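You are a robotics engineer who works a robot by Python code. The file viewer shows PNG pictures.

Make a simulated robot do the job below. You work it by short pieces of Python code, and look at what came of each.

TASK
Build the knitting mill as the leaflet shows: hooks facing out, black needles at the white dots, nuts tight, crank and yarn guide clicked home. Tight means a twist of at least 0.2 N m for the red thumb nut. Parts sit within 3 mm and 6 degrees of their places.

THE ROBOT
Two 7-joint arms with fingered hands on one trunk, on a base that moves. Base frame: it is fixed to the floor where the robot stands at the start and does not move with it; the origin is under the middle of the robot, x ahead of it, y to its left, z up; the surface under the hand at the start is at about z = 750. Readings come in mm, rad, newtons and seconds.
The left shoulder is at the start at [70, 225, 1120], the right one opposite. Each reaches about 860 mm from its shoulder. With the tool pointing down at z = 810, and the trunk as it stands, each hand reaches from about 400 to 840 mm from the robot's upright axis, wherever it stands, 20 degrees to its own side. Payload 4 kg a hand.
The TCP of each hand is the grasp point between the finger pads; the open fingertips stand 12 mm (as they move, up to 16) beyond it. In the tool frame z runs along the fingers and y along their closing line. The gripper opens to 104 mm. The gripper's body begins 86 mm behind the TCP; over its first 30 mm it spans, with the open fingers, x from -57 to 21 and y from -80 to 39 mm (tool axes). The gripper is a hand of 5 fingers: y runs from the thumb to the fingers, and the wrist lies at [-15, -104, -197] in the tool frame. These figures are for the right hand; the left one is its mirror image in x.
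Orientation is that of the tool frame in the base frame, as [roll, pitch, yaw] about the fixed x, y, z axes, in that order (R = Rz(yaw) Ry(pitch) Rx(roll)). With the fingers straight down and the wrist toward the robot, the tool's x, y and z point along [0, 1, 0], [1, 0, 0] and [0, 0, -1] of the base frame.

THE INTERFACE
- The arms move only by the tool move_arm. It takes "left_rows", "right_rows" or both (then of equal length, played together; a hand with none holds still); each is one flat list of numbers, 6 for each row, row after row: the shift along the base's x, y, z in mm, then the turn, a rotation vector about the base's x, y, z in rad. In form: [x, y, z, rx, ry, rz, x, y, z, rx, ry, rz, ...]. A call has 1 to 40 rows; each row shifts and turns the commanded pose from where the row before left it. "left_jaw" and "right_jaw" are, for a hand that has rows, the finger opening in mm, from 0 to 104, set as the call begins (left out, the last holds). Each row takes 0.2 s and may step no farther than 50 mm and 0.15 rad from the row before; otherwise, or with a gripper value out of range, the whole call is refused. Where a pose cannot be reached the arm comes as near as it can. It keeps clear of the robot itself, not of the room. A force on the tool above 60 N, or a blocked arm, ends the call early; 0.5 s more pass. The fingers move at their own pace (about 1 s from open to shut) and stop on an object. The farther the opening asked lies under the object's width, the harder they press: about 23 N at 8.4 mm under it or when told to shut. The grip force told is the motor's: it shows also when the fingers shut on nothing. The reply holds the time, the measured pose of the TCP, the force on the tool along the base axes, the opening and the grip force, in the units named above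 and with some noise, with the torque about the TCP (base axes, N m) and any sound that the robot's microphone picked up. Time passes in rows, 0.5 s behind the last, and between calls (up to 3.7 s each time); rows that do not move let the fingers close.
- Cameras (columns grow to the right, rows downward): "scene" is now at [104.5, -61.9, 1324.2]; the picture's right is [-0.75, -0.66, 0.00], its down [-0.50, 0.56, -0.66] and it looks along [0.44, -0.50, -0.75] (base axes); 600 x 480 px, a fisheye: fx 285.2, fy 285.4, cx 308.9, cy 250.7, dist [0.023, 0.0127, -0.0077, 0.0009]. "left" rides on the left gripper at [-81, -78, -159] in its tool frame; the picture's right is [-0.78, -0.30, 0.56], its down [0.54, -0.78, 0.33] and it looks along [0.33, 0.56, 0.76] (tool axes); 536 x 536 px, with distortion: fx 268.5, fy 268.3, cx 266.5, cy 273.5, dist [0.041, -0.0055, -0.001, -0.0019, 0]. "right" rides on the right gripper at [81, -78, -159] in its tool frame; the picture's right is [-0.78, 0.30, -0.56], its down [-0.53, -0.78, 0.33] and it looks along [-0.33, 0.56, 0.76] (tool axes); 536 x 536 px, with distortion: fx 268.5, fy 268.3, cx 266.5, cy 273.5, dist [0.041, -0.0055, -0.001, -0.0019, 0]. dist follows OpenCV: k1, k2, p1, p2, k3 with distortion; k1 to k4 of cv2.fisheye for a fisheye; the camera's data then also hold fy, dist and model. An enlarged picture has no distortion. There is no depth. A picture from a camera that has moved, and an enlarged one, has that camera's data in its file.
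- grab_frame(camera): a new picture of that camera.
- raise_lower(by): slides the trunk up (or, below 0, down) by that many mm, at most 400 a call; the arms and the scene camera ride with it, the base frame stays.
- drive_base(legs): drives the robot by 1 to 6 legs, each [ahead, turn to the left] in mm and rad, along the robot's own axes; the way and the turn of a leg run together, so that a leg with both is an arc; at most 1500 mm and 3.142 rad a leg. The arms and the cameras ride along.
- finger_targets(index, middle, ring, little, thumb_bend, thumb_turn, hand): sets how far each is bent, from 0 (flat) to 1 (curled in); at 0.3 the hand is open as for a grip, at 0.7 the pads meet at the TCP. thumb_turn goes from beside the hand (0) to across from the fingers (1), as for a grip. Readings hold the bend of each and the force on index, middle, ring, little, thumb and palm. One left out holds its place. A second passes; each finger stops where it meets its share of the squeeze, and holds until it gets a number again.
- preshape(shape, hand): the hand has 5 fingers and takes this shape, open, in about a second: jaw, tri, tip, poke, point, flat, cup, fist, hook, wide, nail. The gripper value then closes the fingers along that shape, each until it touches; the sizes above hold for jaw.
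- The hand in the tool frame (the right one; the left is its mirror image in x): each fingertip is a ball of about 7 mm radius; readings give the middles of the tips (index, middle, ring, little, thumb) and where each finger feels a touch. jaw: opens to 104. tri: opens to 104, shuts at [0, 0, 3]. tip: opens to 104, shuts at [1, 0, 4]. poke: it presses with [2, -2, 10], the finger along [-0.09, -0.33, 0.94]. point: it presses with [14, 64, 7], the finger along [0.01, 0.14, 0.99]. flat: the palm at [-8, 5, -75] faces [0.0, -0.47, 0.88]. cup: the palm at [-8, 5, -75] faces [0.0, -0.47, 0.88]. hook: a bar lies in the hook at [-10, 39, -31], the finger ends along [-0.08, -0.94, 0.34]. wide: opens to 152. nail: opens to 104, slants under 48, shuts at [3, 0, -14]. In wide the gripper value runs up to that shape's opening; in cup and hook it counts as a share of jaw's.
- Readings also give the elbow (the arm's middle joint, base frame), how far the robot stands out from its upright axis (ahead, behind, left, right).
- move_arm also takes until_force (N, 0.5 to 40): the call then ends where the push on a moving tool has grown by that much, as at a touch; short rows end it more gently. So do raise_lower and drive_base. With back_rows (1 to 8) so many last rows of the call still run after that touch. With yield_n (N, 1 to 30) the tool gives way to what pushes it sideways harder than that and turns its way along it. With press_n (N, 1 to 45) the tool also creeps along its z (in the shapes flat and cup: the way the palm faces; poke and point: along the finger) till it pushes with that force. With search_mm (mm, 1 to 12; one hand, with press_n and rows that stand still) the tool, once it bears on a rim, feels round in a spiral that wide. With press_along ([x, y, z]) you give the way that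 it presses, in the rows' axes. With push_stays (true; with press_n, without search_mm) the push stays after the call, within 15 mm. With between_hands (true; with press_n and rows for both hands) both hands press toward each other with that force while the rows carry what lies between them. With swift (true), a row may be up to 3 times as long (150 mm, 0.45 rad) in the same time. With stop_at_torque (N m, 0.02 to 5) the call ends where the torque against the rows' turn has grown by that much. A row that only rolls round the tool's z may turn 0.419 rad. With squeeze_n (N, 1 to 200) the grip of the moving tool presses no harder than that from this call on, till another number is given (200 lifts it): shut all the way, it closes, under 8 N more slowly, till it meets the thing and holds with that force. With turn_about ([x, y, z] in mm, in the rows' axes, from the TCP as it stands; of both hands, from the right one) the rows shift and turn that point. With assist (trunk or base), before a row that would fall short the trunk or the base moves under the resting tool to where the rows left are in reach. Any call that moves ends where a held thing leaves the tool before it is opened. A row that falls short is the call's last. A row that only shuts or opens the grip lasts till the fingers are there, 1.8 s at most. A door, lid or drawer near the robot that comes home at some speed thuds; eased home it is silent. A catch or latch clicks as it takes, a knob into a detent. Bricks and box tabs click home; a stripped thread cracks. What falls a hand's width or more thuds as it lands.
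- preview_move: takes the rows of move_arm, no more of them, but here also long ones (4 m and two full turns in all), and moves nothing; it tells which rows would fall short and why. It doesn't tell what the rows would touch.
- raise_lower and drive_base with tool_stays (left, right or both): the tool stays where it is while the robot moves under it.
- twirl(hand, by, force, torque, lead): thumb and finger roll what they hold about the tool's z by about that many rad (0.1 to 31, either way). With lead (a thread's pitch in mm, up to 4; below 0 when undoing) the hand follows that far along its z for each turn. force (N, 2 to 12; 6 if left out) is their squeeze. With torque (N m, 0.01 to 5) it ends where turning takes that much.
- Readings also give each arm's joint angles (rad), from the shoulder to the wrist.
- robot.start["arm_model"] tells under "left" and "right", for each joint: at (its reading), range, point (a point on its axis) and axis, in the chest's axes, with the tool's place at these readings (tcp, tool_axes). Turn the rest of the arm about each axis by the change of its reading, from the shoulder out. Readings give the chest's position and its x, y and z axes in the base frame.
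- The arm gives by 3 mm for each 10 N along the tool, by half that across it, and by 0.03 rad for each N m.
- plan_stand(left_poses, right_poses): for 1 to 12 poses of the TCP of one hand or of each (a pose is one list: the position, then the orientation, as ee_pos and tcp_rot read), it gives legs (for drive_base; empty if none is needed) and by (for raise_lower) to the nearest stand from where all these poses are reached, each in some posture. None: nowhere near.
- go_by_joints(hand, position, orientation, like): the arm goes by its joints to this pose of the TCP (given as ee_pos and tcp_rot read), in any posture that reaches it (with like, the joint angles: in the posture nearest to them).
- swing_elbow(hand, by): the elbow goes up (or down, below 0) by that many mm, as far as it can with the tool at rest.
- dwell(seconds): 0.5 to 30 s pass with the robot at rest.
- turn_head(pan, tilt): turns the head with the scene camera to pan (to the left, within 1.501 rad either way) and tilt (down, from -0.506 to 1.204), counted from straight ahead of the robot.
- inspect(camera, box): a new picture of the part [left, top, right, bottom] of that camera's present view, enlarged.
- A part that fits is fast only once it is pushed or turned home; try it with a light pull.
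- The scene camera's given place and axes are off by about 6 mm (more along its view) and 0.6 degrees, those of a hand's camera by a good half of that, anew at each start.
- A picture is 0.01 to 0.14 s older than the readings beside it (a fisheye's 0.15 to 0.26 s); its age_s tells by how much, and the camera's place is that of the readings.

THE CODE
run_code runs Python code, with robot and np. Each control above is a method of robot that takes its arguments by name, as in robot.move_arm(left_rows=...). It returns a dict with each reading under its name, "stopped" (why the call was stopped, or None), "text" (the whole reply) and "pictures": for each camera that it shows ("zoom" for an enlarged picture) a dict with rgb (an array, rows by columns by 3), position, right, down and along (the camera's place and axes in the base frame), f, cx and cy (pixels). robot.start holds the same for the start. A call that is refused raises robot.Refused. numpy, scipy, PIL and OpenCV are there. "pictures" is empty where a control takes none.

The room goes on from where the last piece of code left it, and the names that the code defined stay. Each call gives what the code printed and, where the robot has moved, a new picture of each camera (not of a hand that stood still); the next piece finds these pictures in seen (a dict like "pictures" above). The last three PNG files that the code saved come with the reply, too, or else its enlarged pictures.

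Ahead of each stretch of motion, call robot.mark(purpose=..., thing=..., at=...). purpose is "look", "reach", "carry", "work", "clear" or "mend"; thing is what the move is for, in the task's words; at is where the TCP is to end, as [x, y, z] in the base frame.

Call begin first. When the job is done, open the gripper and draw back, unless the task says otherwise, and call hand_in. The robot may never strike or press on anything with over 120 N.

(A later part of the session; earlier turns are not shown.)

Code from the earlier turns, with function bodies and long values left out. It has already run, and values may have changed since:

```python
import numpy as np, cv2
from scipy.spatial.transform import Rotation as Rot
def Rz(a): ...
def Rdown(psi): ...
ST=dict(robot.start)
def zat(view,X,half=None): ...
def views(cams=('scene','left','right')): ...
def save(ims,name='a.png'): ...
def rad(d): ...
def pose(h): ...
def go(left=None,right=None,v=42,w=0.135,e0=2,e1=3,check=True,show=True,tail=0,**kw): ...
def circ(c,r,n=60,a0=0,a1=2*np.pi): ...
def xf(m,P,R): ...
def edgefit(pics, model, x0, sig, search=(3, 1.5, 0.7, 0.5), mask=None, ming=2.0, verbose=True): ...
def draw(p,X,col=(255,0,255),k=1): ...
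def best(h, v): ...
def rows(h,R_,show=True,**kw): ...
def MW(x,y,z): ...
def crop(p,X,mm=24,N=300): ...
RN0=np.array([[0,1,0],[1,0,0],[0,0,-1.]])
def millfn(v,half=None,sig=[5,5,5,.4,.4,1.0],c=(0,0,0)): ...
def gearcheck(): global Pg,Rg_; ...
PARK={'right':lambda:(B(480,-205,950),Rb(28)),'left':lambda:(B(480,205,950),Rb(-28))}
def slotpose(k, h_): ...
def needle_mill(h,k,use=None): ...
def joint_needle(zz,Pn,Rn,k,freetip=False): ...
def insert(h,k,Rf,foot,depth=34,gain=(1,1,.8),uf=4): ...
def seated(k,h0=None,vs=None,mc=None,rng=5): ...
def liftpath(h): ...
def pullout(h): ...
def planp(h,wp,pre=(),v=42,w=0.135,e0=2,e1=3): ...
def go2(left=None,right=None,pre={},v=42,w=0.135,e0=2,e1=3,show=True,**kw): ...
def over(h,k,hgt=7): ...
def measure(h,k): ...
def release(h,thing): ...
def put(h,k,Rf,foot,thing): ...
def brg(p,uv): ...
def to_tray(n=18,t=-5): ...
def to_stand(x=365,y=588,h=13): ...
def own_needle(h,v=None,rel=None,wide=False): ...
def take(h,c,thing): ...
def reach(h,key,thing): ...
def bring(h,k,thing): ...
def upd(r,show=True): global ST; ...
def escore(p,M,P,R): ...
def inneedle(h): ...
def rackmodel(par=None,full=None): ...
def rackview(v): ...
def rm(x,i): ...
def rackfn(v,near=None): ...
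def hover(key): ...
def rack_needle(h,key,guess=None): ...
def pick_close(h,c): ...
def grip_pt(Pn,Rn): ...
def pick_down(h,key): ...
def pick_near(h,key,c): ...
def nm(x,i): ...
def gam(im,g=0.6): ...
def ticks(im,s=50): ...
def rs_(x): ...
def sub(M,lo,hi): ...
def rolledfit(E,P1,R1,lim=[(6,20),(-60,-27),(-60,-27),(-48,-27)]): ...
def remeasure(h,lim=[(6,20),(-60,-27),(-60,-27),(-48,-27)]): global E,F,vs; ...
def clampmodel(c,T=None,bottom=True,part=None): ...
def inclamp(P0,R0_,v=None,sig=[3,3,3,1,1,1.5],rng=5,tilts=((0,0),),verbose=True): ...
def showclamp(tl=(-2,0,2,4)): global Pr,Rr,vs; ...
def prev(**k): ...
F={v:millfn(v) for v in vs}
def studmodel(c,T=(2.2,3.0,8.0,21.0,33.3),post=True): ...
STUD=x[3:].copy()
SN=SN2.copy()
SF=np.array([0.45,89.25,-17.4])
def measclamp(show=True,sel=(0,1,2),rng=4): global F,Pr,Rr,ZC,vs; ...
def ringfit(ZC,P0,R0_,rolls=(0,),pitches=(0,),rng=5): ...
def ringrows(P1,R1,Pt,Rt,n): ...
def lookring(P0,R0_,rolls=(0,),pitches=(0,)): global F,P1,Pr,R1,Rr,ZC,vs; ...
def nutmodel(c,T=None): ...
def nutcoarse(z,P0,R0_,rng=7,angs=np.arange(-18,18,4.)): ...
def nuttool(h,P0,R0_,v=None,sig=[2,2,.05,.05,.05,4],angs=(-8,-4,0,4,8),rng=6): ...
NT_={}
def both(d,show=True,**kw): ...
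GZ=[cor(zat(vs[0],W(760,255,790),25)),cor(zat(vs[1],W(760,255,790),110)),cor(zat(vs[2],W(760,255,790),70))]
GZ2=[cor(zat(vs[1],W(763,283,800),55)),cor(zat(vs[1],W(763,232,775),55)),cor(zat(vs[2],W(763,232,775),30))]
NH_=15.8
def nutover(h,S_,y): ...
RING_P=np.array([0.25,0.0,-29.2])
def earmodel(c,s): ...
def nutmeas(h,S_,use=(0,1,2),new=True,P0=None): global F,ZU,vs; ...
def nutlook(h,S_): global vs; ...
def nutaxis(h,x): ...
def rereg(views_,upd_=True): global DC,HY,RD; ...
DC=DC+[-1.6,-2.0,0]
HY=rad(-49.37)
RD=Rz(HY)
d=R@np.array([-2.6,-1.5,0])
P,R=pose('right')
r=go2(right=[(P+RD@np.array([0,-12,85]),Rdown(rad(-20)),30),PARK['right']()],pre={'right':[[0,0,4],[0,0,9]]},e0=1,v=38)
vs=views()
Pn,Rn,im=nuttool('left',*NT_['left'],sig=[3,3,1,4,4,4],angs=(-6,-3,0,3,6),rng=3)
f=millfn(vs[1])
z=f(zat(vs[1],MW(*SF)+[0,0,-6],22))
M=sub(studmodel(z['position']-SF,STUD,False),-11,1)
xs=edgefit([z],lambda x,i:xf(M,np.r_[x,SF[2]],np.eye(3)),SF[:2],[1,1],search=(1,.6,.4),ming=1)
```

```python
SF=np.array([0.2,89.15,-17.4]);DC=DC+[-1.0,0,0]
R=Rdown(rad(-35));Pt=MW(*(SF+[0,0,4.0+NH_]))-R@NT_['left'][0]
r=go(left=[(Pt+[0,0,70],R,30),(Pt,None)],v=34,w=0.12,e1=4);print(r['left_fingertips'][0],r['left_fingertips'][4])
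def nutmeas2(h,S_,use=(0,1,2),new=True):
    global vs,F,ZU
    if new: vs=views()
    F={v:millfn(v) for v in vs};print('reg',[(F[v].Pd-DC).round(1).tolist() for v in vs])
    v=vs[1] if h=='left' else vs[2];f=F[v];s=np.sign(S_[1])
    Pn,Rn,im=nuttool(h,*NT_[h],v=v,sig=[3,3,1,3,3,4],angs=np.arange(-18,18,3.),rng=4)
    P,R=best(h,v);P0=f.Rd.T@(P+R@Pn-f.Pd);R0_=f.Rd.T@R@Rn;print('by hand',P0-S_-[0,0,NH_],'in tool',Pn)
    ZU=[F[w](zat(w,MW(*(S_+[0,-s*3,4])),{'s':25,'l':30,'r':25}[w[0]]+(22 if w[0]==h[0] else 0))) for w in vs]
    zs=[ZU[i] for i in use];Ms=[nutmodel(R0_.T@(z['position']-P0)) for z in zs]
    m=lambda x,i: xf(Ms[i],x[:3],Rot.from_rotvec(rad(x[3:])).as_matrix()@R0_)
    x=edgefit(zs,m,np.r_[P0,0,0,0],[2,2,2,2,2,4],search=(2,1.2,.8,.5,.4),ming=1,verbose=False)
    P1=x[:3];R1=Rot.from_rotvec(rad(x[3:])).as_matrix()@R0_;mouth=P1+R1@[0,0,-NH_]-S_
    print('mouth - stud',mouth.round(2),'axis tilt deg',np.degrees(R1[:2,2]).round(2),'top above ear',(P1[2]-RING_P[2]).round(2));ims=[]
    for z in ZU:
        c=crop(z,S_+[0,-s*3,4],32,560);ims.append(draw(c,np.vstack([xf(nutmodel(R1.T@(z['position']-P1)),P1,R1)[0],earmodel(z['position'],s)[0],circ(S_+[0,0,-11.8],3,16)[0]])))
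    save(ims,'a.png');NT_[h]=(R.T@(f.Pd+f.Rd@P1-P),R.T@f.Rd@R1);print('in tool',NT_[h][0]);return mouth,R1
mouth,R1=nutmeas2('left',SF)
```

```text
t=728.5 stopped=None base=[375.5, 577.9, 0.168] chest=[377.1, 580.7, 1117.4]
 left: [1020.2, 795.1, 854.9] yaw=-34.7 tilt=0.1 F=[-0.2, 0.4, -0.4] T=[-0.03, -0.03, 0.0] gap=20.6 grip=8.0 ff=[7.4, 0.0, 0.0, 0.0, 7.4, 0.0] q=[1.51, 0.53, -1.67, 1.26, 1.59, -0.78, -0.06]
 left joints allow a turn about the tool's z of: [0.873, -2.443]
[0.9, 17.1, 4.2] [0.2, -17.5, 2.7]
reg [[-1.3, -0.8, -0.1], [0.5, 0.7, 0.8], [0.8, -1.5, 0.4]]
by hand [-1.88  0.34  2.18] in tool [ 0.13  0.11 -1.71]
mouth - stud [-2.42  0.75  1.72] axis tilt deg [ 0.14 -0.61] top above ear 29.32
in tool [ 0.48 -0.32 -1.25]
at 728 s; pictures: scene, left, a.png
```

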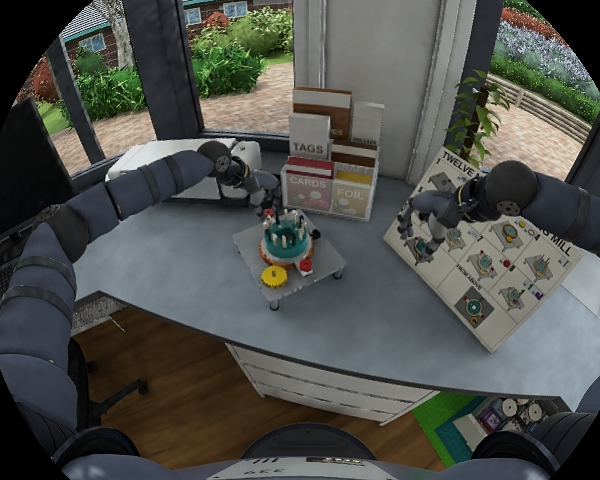

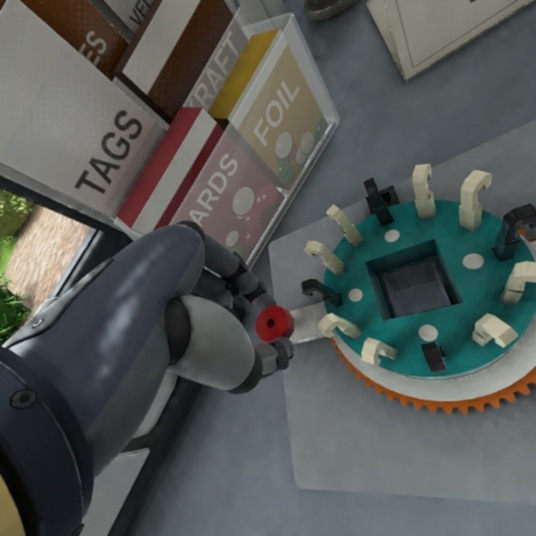

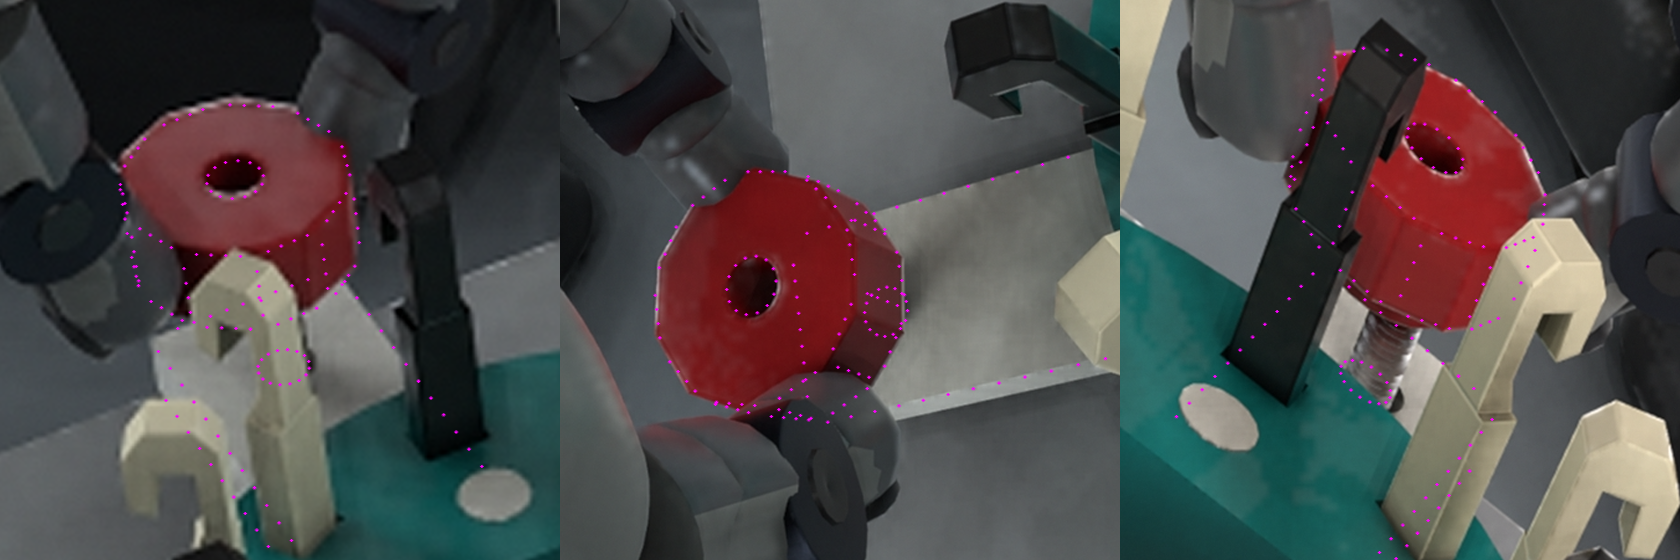

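```python
P0=pose('left')[0];d=RD@np.array([2.6,-.6,0])
r=rows('left',[d*.6,d*.4+[0,0,-.3],[0,0,-.6]]+[[0,0,-1]]*3+[[0,0,-1.5]]*3+[[0,0,-1]]*3,until_force=2.5);print(P0-pose('left')[0],r['left_fingertips'],r.get('left_touch'))
mouth,R1=nutmeas2('left',SF)
```

```text
t=731.1 stopped=None base=[375.5, 577.9, 0.168] chest=[377.1, 580.5, 1117.4]
 left: [1021.5, 791.5, 844.2] yaw=-34.7 tilt=0.2 F=[-1.0, 0.3, -0.4] T=[0.04, 0.02, 0.03] gap=20.6 grip=8.7 ff=[7.0, 0.0, 0.1, 0.0, 7.5, 0.1] q=[1.49, 0.52, -1.67, 1.24, 1.58, -0.77, -0.07]
 left joints allow a turn about the tool's z of: [0.873, -2.269]
[-1.3  3.6 10.7] [[0.9, 17.1, 4.2], [8.0, -2.6, -58.2], [25.3, -5.0, -66.8], [37.1, -5.4, -71.2], [0.2, -17.5, 2.7]] [[-0.7, 13.2, 3.3], None, None, None, [0.5, -12.8, 3.1]]
reg [[-1.3, -0.9, 0.8], [1.3, 1.2, 0.1], [0.9, -1.2, 0.3]]
by hand [ 1.14 -0.91 -8.03] in tool [ 0.13  0.   -1.64]
mouth - stud [ 0.58  0.38 -8.1 ] axis tilt deg [-1.51 -1.1 ] top above ear 19.49
in tool [ 1.33 -0.69 -1.55]
at 731 s; pictures: scene, left, a.png
```

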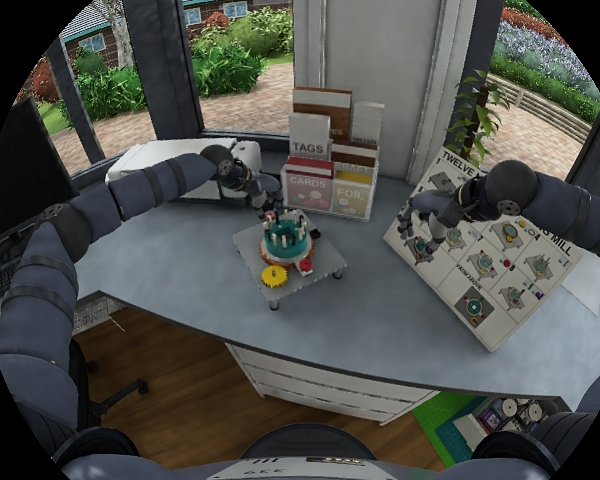

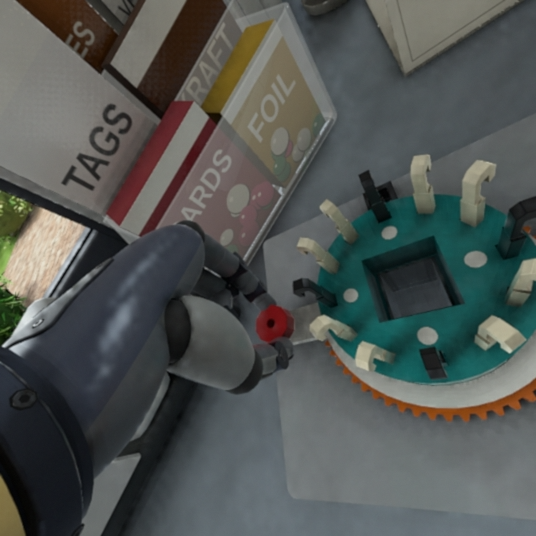

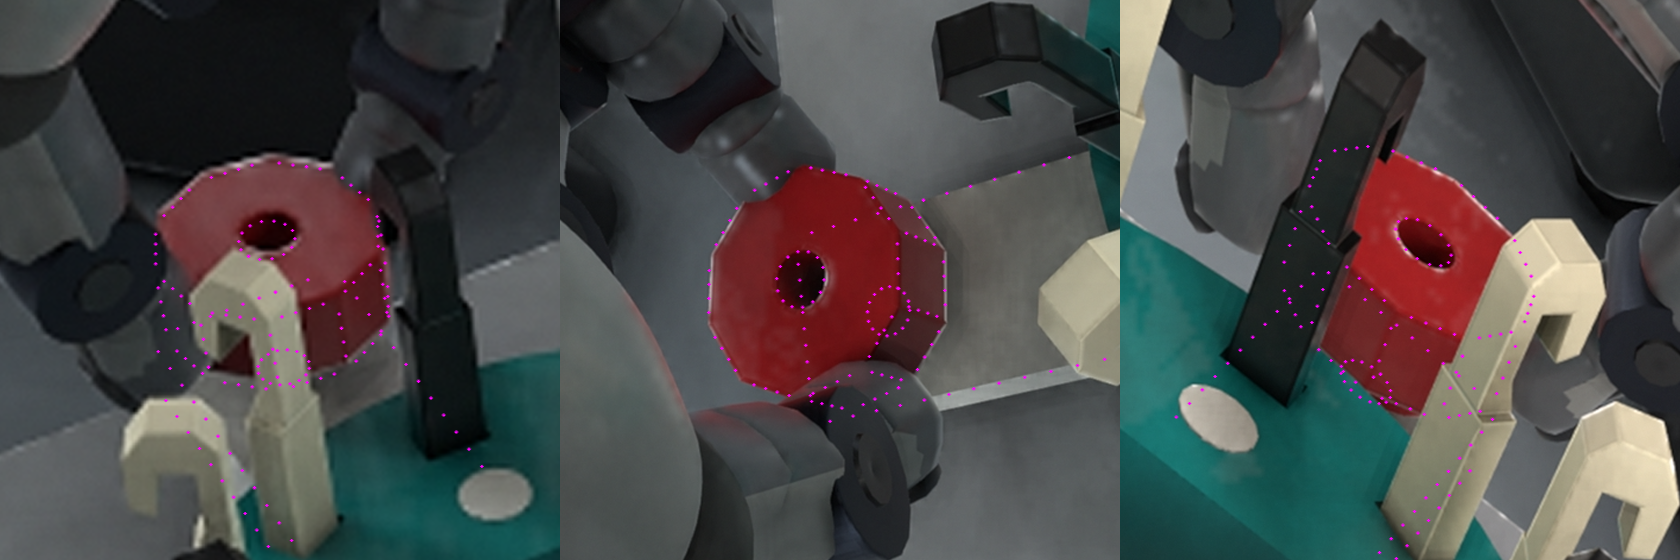

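```python
robot.mark(purpose='work',thing='red thumb nut',at=MW(*(SF+[0,0,2])).tolist())
P0=pose('left')[0]
r=upd(robot.twirl(hand='left',by=31,force=6,torque=0.06,lead=1.2));print(P0-pose('left')[0],r['left_fingertips'])
x=nutlook('left',SF)
```

```text
t=790.4 stopped=the twist at the wrist rose to the torque asked for base=[375.5, 577.9, 0.168] chest=[377.2, 580.5, 1117.4]
 left: [1022.4, 791.5, 842.3] yaw=-35.1 tilt=0.2 F=[0.0, 0.0, 0.9] T=[-0.02, -0.02, 0.0] gap=24.1 grip=0.1 ff=[0.0, 0.0, 0.0, 0.0, 0.0, 0.0] q=[1.48, 0.51, -1.67, 1.24, 1.59, -0.77, -0.08]
 right: [885.1, 462.7, 950.5] yaw=37.4 tilt=0.2 F=[-0.3, 0.9, -1.4] T=[-0.03, 0.03, 0.02] gap=38.2 grip=0.0 ff=[0.1, 0.1, 0.1, 0.1, 0.1, 0.0] q=[1.9, 1.16, -1.84, 2.2, 1.31, -0.98, 0.67]
 fingers rolled: 19.234 | strokes: 30 | stopped: the twist at the wrist rose to the torque asked for
[-0.9  0.   1.9] [[-8.6, 19.1, 4.1], [8.3, -2.7, -51.0], [25.3, -6.0, -59.0], [36.1, -6.1, -65.6], [7.8, -19.1, 3.0]]
nut top above ear 15.91 xy off [ 0.07 -0.23] flat angle 3.3 in tool [ 0.17 -2.12 -0.59]
at 790 s; pictures: scene, left, a.png
```

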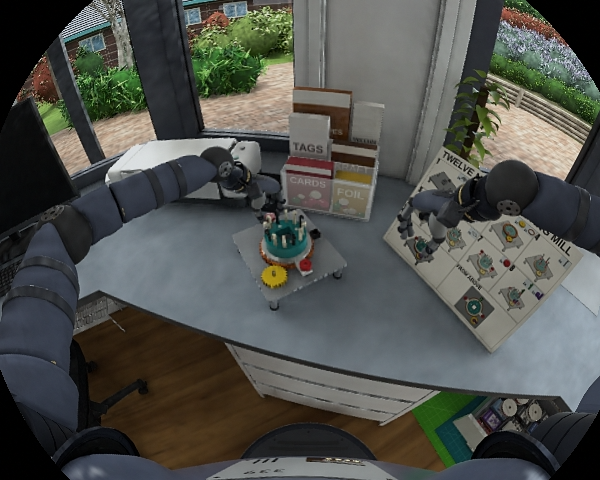

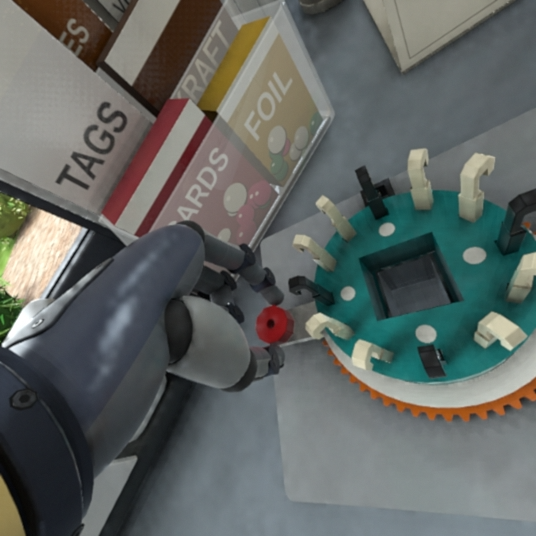

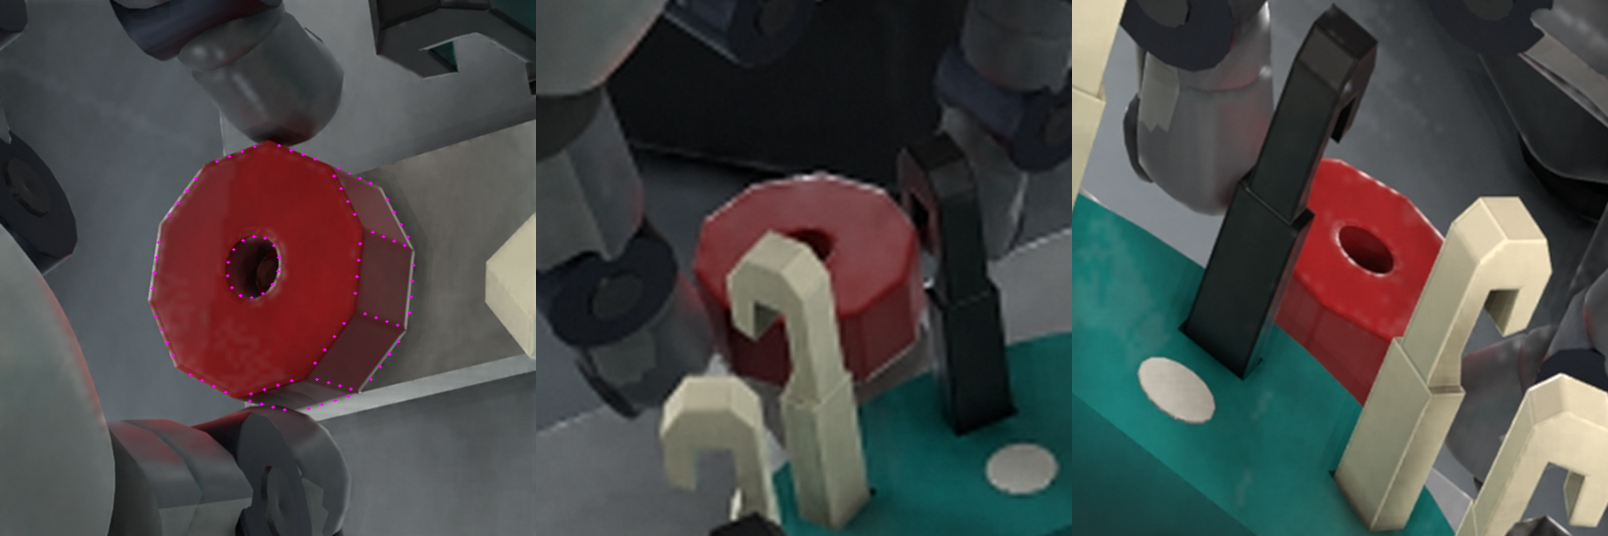

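```python
NA=nutaxis('left',x);print(NA,MW(*x[:3]))
Rg=Rdown(rad(-10));Pg=NA-Rg@np.array([0,.7,-2.]);P,R=pose('left')
r=go(left=[(P+[0,0,13],None,6),(Pg+[0,0,28],Rg)],v=14,w=0.13,left_jaw=34,show=False)
r=upd(robot.preshape(shape='tri',hand='left'),False);print(r['left_finger forces'],r['left_ft_force'])
x=nutlook('left',SF);v=vs[1];f=millfn(v);P,R=best('left',v);p=R.T@(f.Pd+f.Rd@np.r_[SF[:2],RING_P[2]+16.0]-P);print(p)
d=R@np.array([p[0]-0.2,p[1]-0.8,0]);dz=p[2]+2.2
r=rows('left',[d*.4+[0,0,-1],d*.6+[0,0,-2],[0,0,-4]]+[[0,0,-(dz-7)*f_] for f_ in(.36,.36,.2,.08)],jaw=36);print(r['left_fingertips'])
x=nutlook('left',SF)
```

```text
[1020.75  792.89  843.02] [1019.86  793.1   842.31]
[0.0, 0.1, 0.1, 0.0, 0.1, 0.0] [0.5, -0.2, 0.1]
nut top above ear 15.67 xy off [ 0.24 -0.18] flat angle 1.0 in tool [ 0.79  0.33 25.4 ]
[ 1.19  0.34 24.63]
t=799.2 stopped=None base=[375.5, 577.9, 0.168] chest=[377.1, 580.0, 1119.2]
 left: [1019.0, 795.1, 840.4] yaw=-9.9 tilt=0.1 F=[0.2, 0.5, 0.3] T=[-0.03, -0.03, 0.03] gap=36.2 grip=0.1 ff=[0.0, 0.0, 0.1, 0.1, 0.0, 0.0] q=[1.54, 0.51, -1.78, 1.39, 1.16, -0.82, 0.74]
 left joints allow a turn about the tool's z of: [1.396, -1.92]
[[-9.5, 25.1, 4.1], [9.5, 24.2, 3.4], [25.2, -6.8, -54.5], [36.7, -8.1, -61.8], [0.0, -26.5, 3.6]]
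nut top above ear 15.64 xy off [ 0.21 -0.08] flat angle 0.1 in tool [-1.82  2.64 -1.64]
at 799 s; pictures: scene, left, a.png
```

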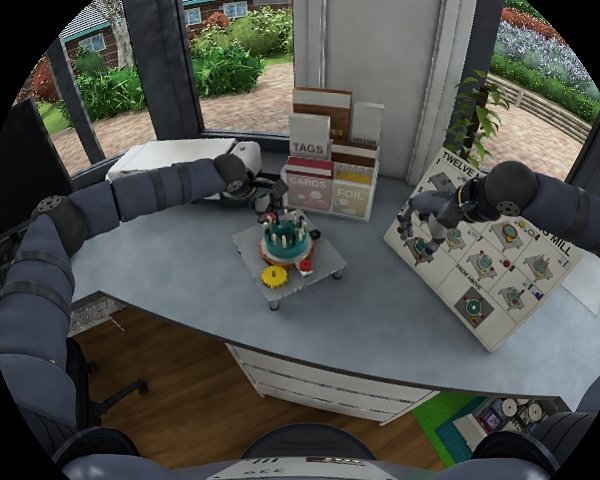

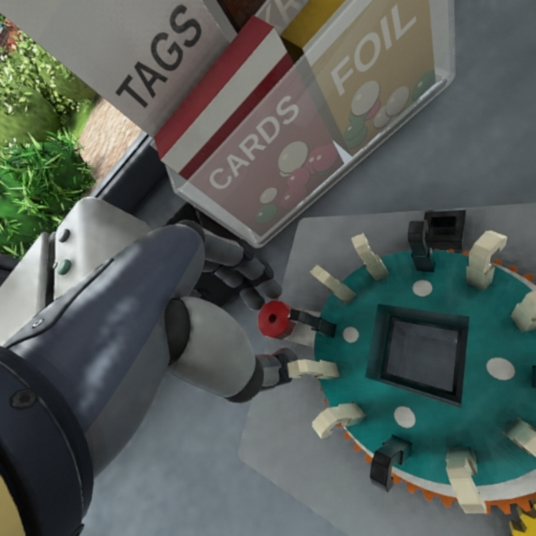

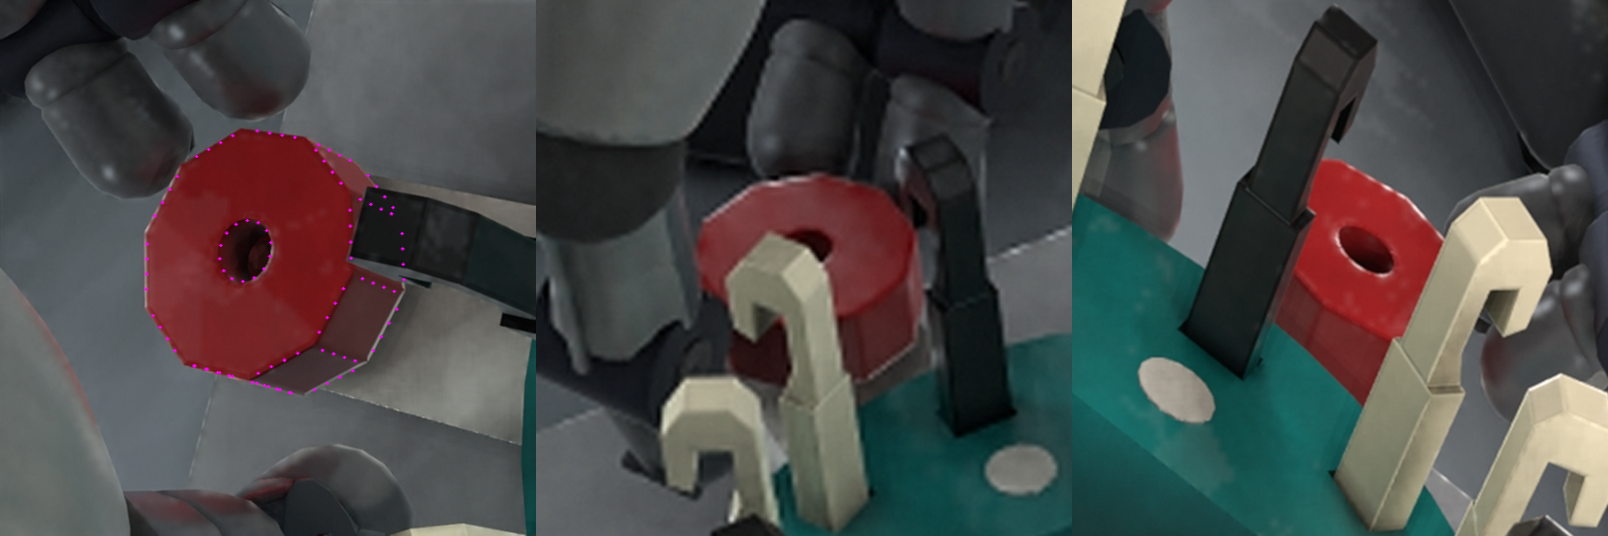

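```python
Pn,Rn,im=nuttool('left',np.array([-1.,2.,-2.]),RN0,sig=[3,3,1,.1,.1,4],angs=(-8,-4,0,4,8),rng=3);print(Pn,np.degrees(Rot.from_matrix(RN0.T@Rn).as_rotvec()))
P,R=pose('left');d=R@np.array([Pn[0],Pn[1]-.8,0])
r=rows('left',[d]+[[0,0,0]]*3,jaw=0,squeeze_n=200);print(r['left_fingertips'],r['left_touch'],r.get('left_mean force'))
if r['left_grip_force']>15 and np.linalg.norm(r['left_mean force'])<6:
    r=rows('left',[[0,0,0,0,0,-0.05]]*24,stop_at_torque=0.28,turn_about=(R@np.array([0,1.,0])).tolist());print(r['left_fingertips'],r.get('left_touch'))
x=nutlook('left',SF)
```

```text
[-2.5   2.43 -1.79] [-0.01 -0.07 -2.9 ]
t=801.0 stopped=None base=[375.5, 577.9, 0.168] chest=[377.4, 580.1, 1119.2]
 left: [1020.6, 791.6, 840.0] yaw=-10.0 tilt=0.2 F=[1.4, -0.8, 0.3] T=[0.0, -0.03, -0.05] gap=17.0 grip=23.0 ff=[11.6, 11.6, 0.0, 0.0, 20.3, 0.0] q=[1.54, 0.5, -1.78, 1.38, 1.16, -0.82, 0.74]
 left joints allow a turn about the tool's z of: [1.396, -1.92]
[[-8.4, 16.4, 4.6], [9.5, 15.5, 3.8], [24.7, -6.9, -62.6], [36.0, -7.1, -67.9], [1.0, -16.2, 1.6]] [[-6.9, 11.9, 3.6], [6.5, 11.5, 4.0], None, None, [-1.2, -11.3, 1.6]] [0.47, 0.11, 0.01]
NOTE: stopped in row 18 (left hand): the torque grew by the amount asked; the commanded pose is now the measured one
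t=807.9 stopped=stopped in row 18 (left hand): the torque grew by the amount asked; the commanded pose is now the measured one base=[375.5, 577.9, 0.168] chest=[377.8, 580.8, 1120.6]
 left: [1020.4, 793.8, 841.7] yaw=-57.2 tilt=0.3 F=[1.3, 1.2, -0.2] T=[0.02, -0.02, 0.25] gap=15.7 grip=22.7 ff=[10.5, 16.5, 0.0, 0.0, 21.4, 0.0] q=[1.4, 0.44, -1.5, 1.0, 1.88, -0.97, -0.77]
 left joints allow a turn about the tool's z of: [0.524, -2.793] | stopped in row 18 (left hand): the torque grew by the amount asked; the commanded pose is now the measured one
[[-10.8, 14.6, 3.9], [10.6, 14.3, 4.2], [25.8, -4.4, -65.7], [37.0, -5.9, -71.1], [1.5, -14.8, 1.8]] [[-7.0, 12.6, 4.3], [7.0, 11.9, 3.4], None, None, [1.0, -10.9, 1.7]]
nut top above ear 15.41 xy off [-0.02 -0.29] flat angle 9.1 in tool [ 0.69  0.7  -0.86]
at 808 s; pictures: scene, left, a.png
```

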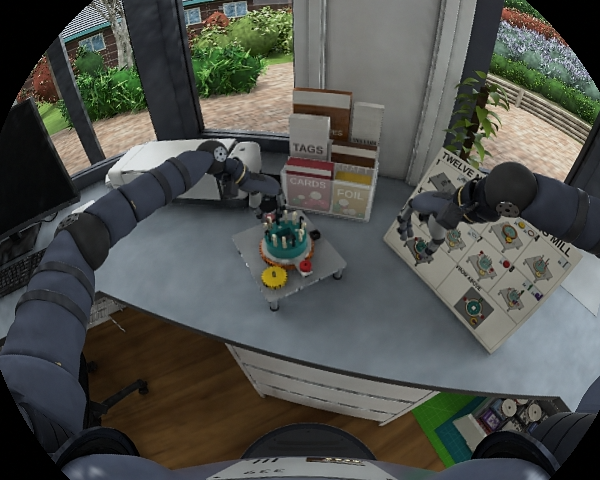

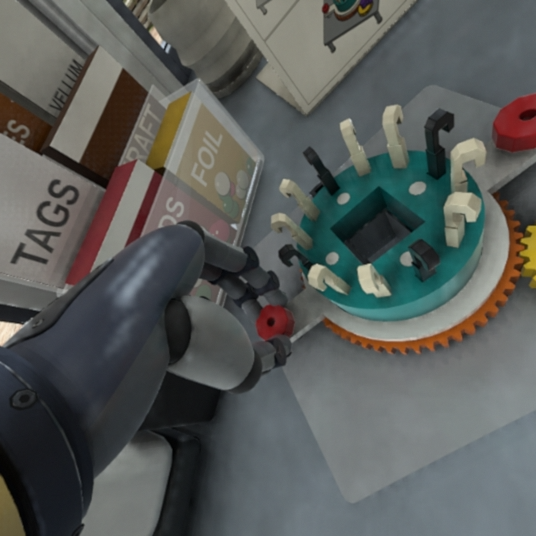

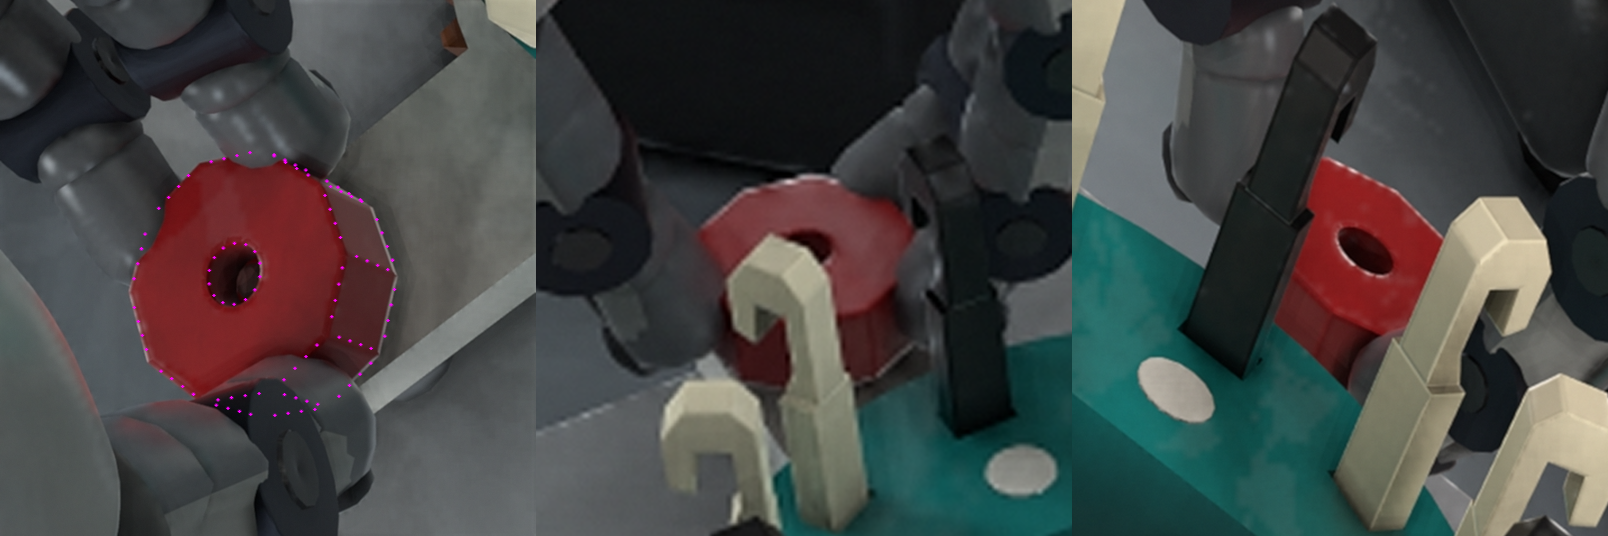

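```python
P,R=pose('left')
r=rows('left',[[0,0,0,0,0,-0.04]]*3+[[0,0,0]]*2,turn_about=(R@np.array([0.5,.7,0])).tolist());print(r['left_fingertips'],r.get('left_touch'))
T=[robot.grab_frame(camera='left').get('left_wrist_torque') for i in range(8)];print(T)
x=nutlook('left',SF)
```

```text
t=809.0 stopped=None base=[375.5, 577.9, 0.168] chest=[378.1, 580.7, 1120.6]
 left: [1022.4, 793.3, 841.3] yaw=-64.3 tilt=0.5 F=[3.0, 0.0, 1.0] T=[0.0, -0.08, 0.33] gap=16.3 grip=23.1 ff=[13.0, 19.2, 0.0, 0.0, 22.0, 0.0] q=[1.38, 0.4, -1.46, 0.9, 1.93, -1.07, -0.95]
 left joints allow a turn about the tool's z of: [0.349, -2.793]
[[-10.8, 14.6, 3.9], [9.7, 13.8, 3.8], [25.8, -4.4, -65.7], [37.0, -5.9, -71.1], [0.6, -17.3, 2.4]] [[-7.5, 11.7, 3.7], [6.5, 10.7, 4.0], None, None, [0.9, -12.1, 2.7]]
[None, None, None, None, None, None, None, None]
nut top above ear 15.88 xy off [-0.07 -0.33] flat angle 3.0 in tool [-1.01 -0.34 -1.52]
at 809 s; pictures: scene, left, a.png
```

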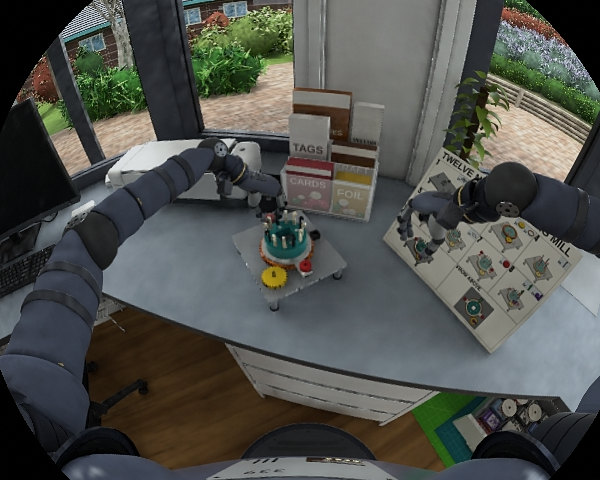

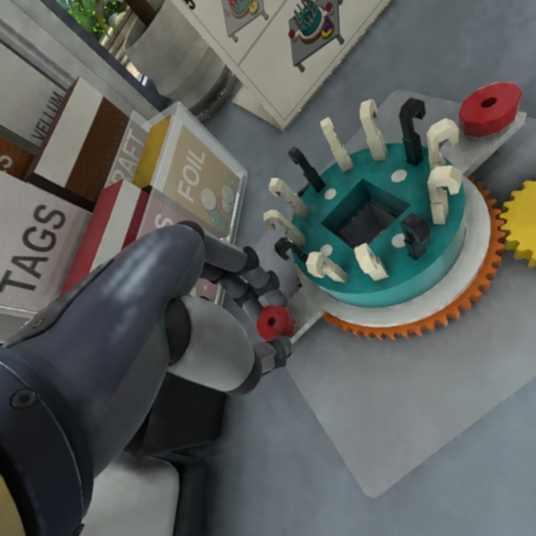

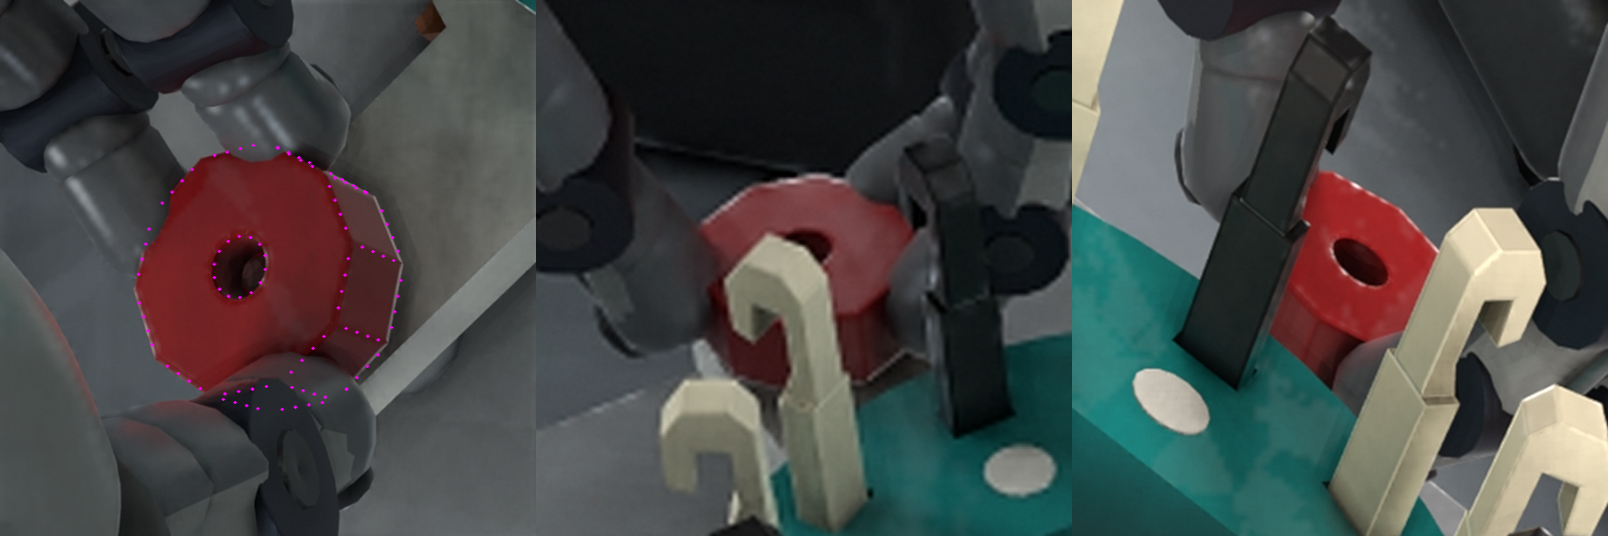

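```python
robot.mark(purpose='clear',thing='red thumb nut',at=PARK['left']()[0].tolist())
r=rows('left',[[0,0,0,0,0,0.06],[0,0,0,0,0,0.06]],jaw=36,show=False);print(r['left_finger forces'],r['left_fingertips'])
P,R=pose('left')
r=go2(left=[(P+RD@np.array([0,12,95]),Rdown(rad(-45)),30),PARK['left']()],pre={'left':[[0,0,4],[0,0,9]]},e0=1,v=38)
vs=views();o=rereg(vs);F={v:millfn(v) for v in vs}
ZS=[F[v](zat(v,MW(79,0,-36),h_)) for v,h_ in zip(vs,(25,25,25))]
save([t[2] for t in o],'a.png');save([z['rgb'] for z in ZS],'b.png');print(ST['right_elbow'],ST['left_elbow'],ST['stands out'])
```

```text
[0.0, 0.1, 0.0, 0.0, 0.0, 0.1] [[-9.4, 25.1, 3.9], [8.8, 25.0, 3.2], [25.4, -6.0, -57.5], [35.9, -8.7, -62.0], [0.3, -25.6, 3.4]]
t=814.1 stopped=None base=[375.5, 577.9, 0.168] chest=[377.6, 578.7, 1117.1]
 left: [815.1, 863.2, 948.2] yaw=-17.9 tilt=0.1 F=[0.2, 0.3, 0.0] T=[-0.02, 0.0, 0.04] gap=37.0 grip=0.1 ff=[0.0, 0.0, 0.1, 0.0, 0.1, 0.1] q=[1.75, 1.16, -1.68, 2.19, 1.29, -1.03, 0.64]
 left joints allow a turn about the tool's z of: [3.491, -2.618]
s238 [-1.17 -0.73  0.65] -49.35
l238 [ 0.02  0.96 -0.24] -49.26
r238 [-0.58 -1.05 -0.46] -49.35
[677.4, 106.4, 1161.6] [501.4, 1129.3, 1142.3] [544.0, 270.0, 587.0, 590.0]
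at 814 s; pictures: scene, left, a.png, b.png
```

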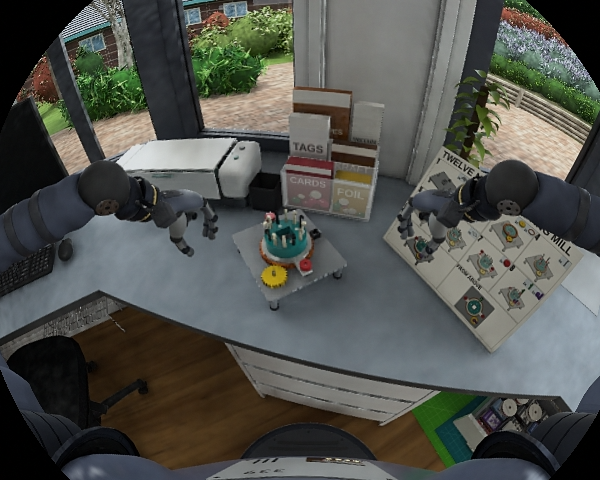

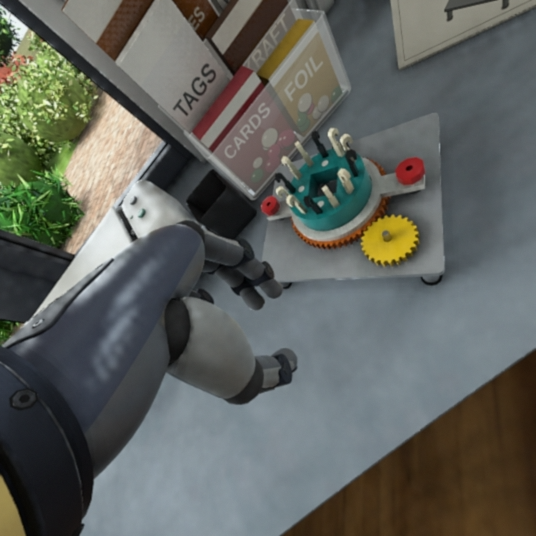

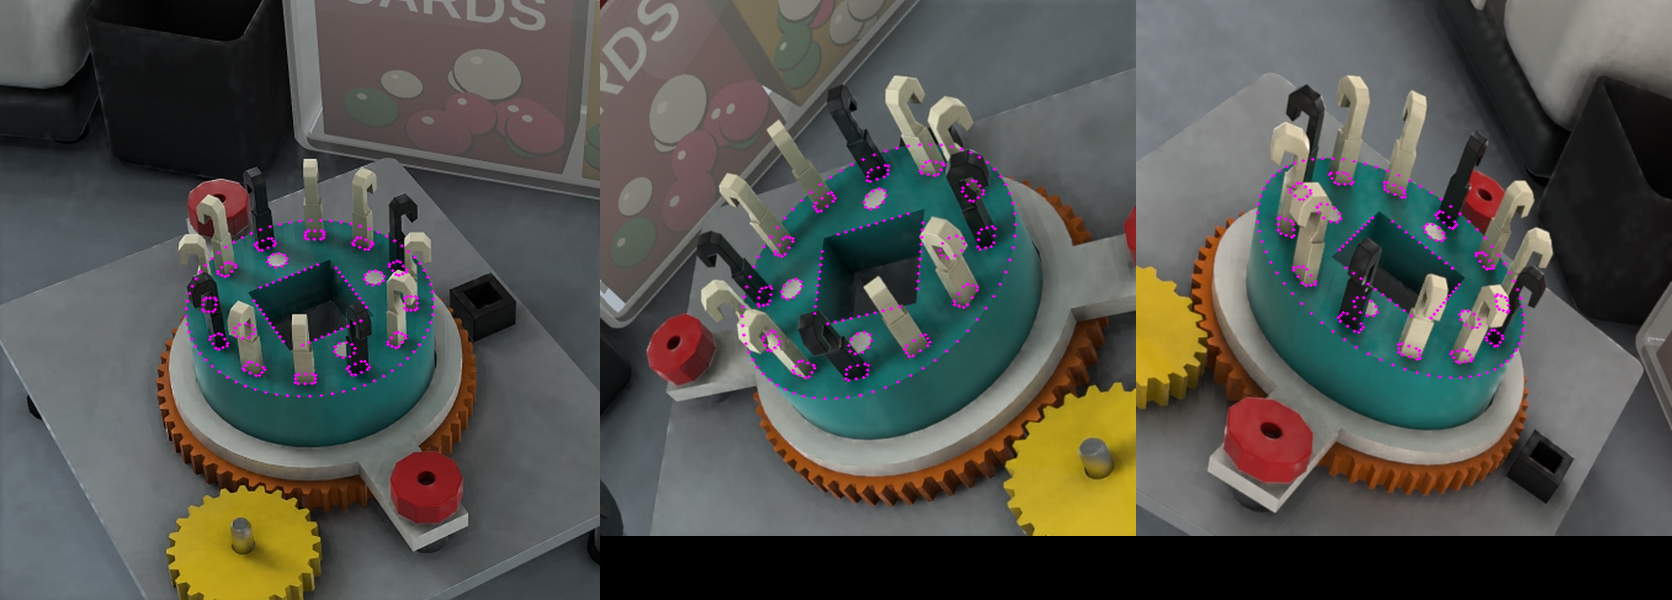

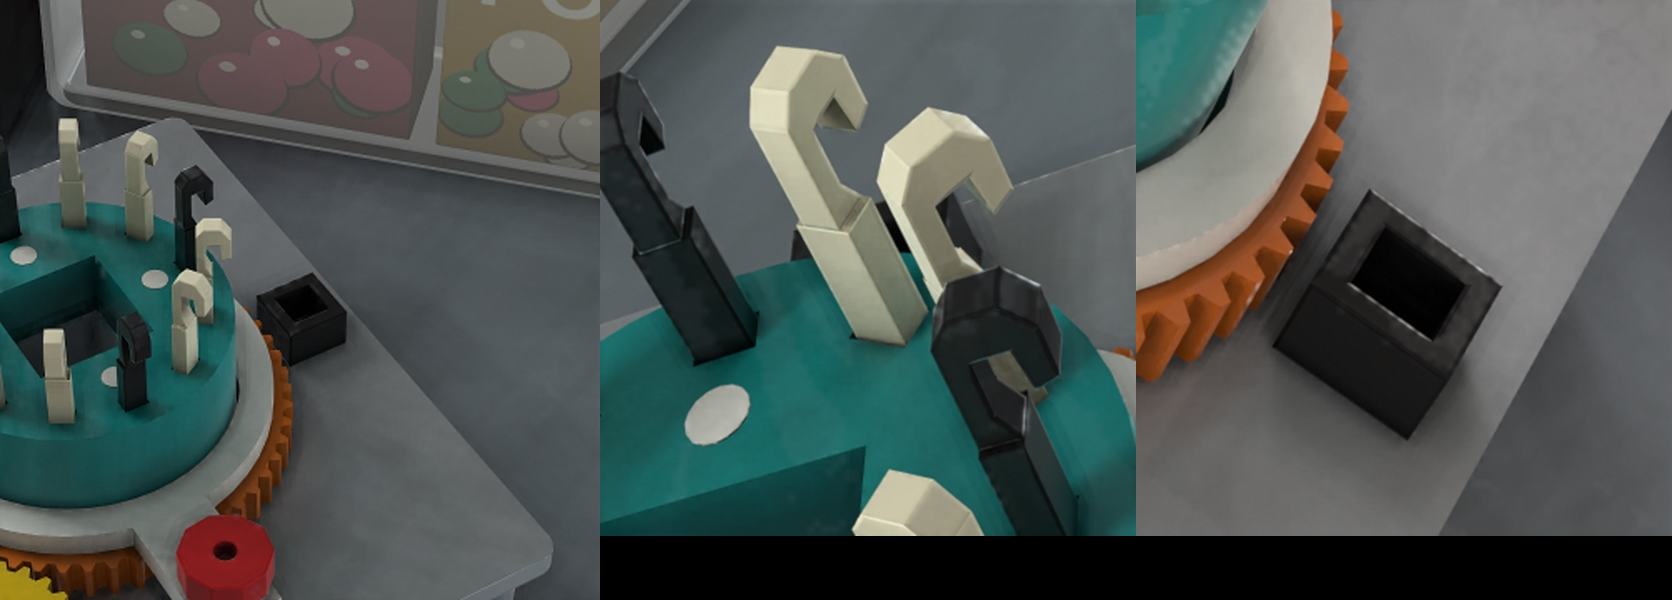

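```python
save([ticks(z['rgb']) for z in GZ],'a.png');save([ticks(z['rgb']) for z in GZ2],'b.png')
```

```text
at 814 s; pictures: a.png, b.png
```

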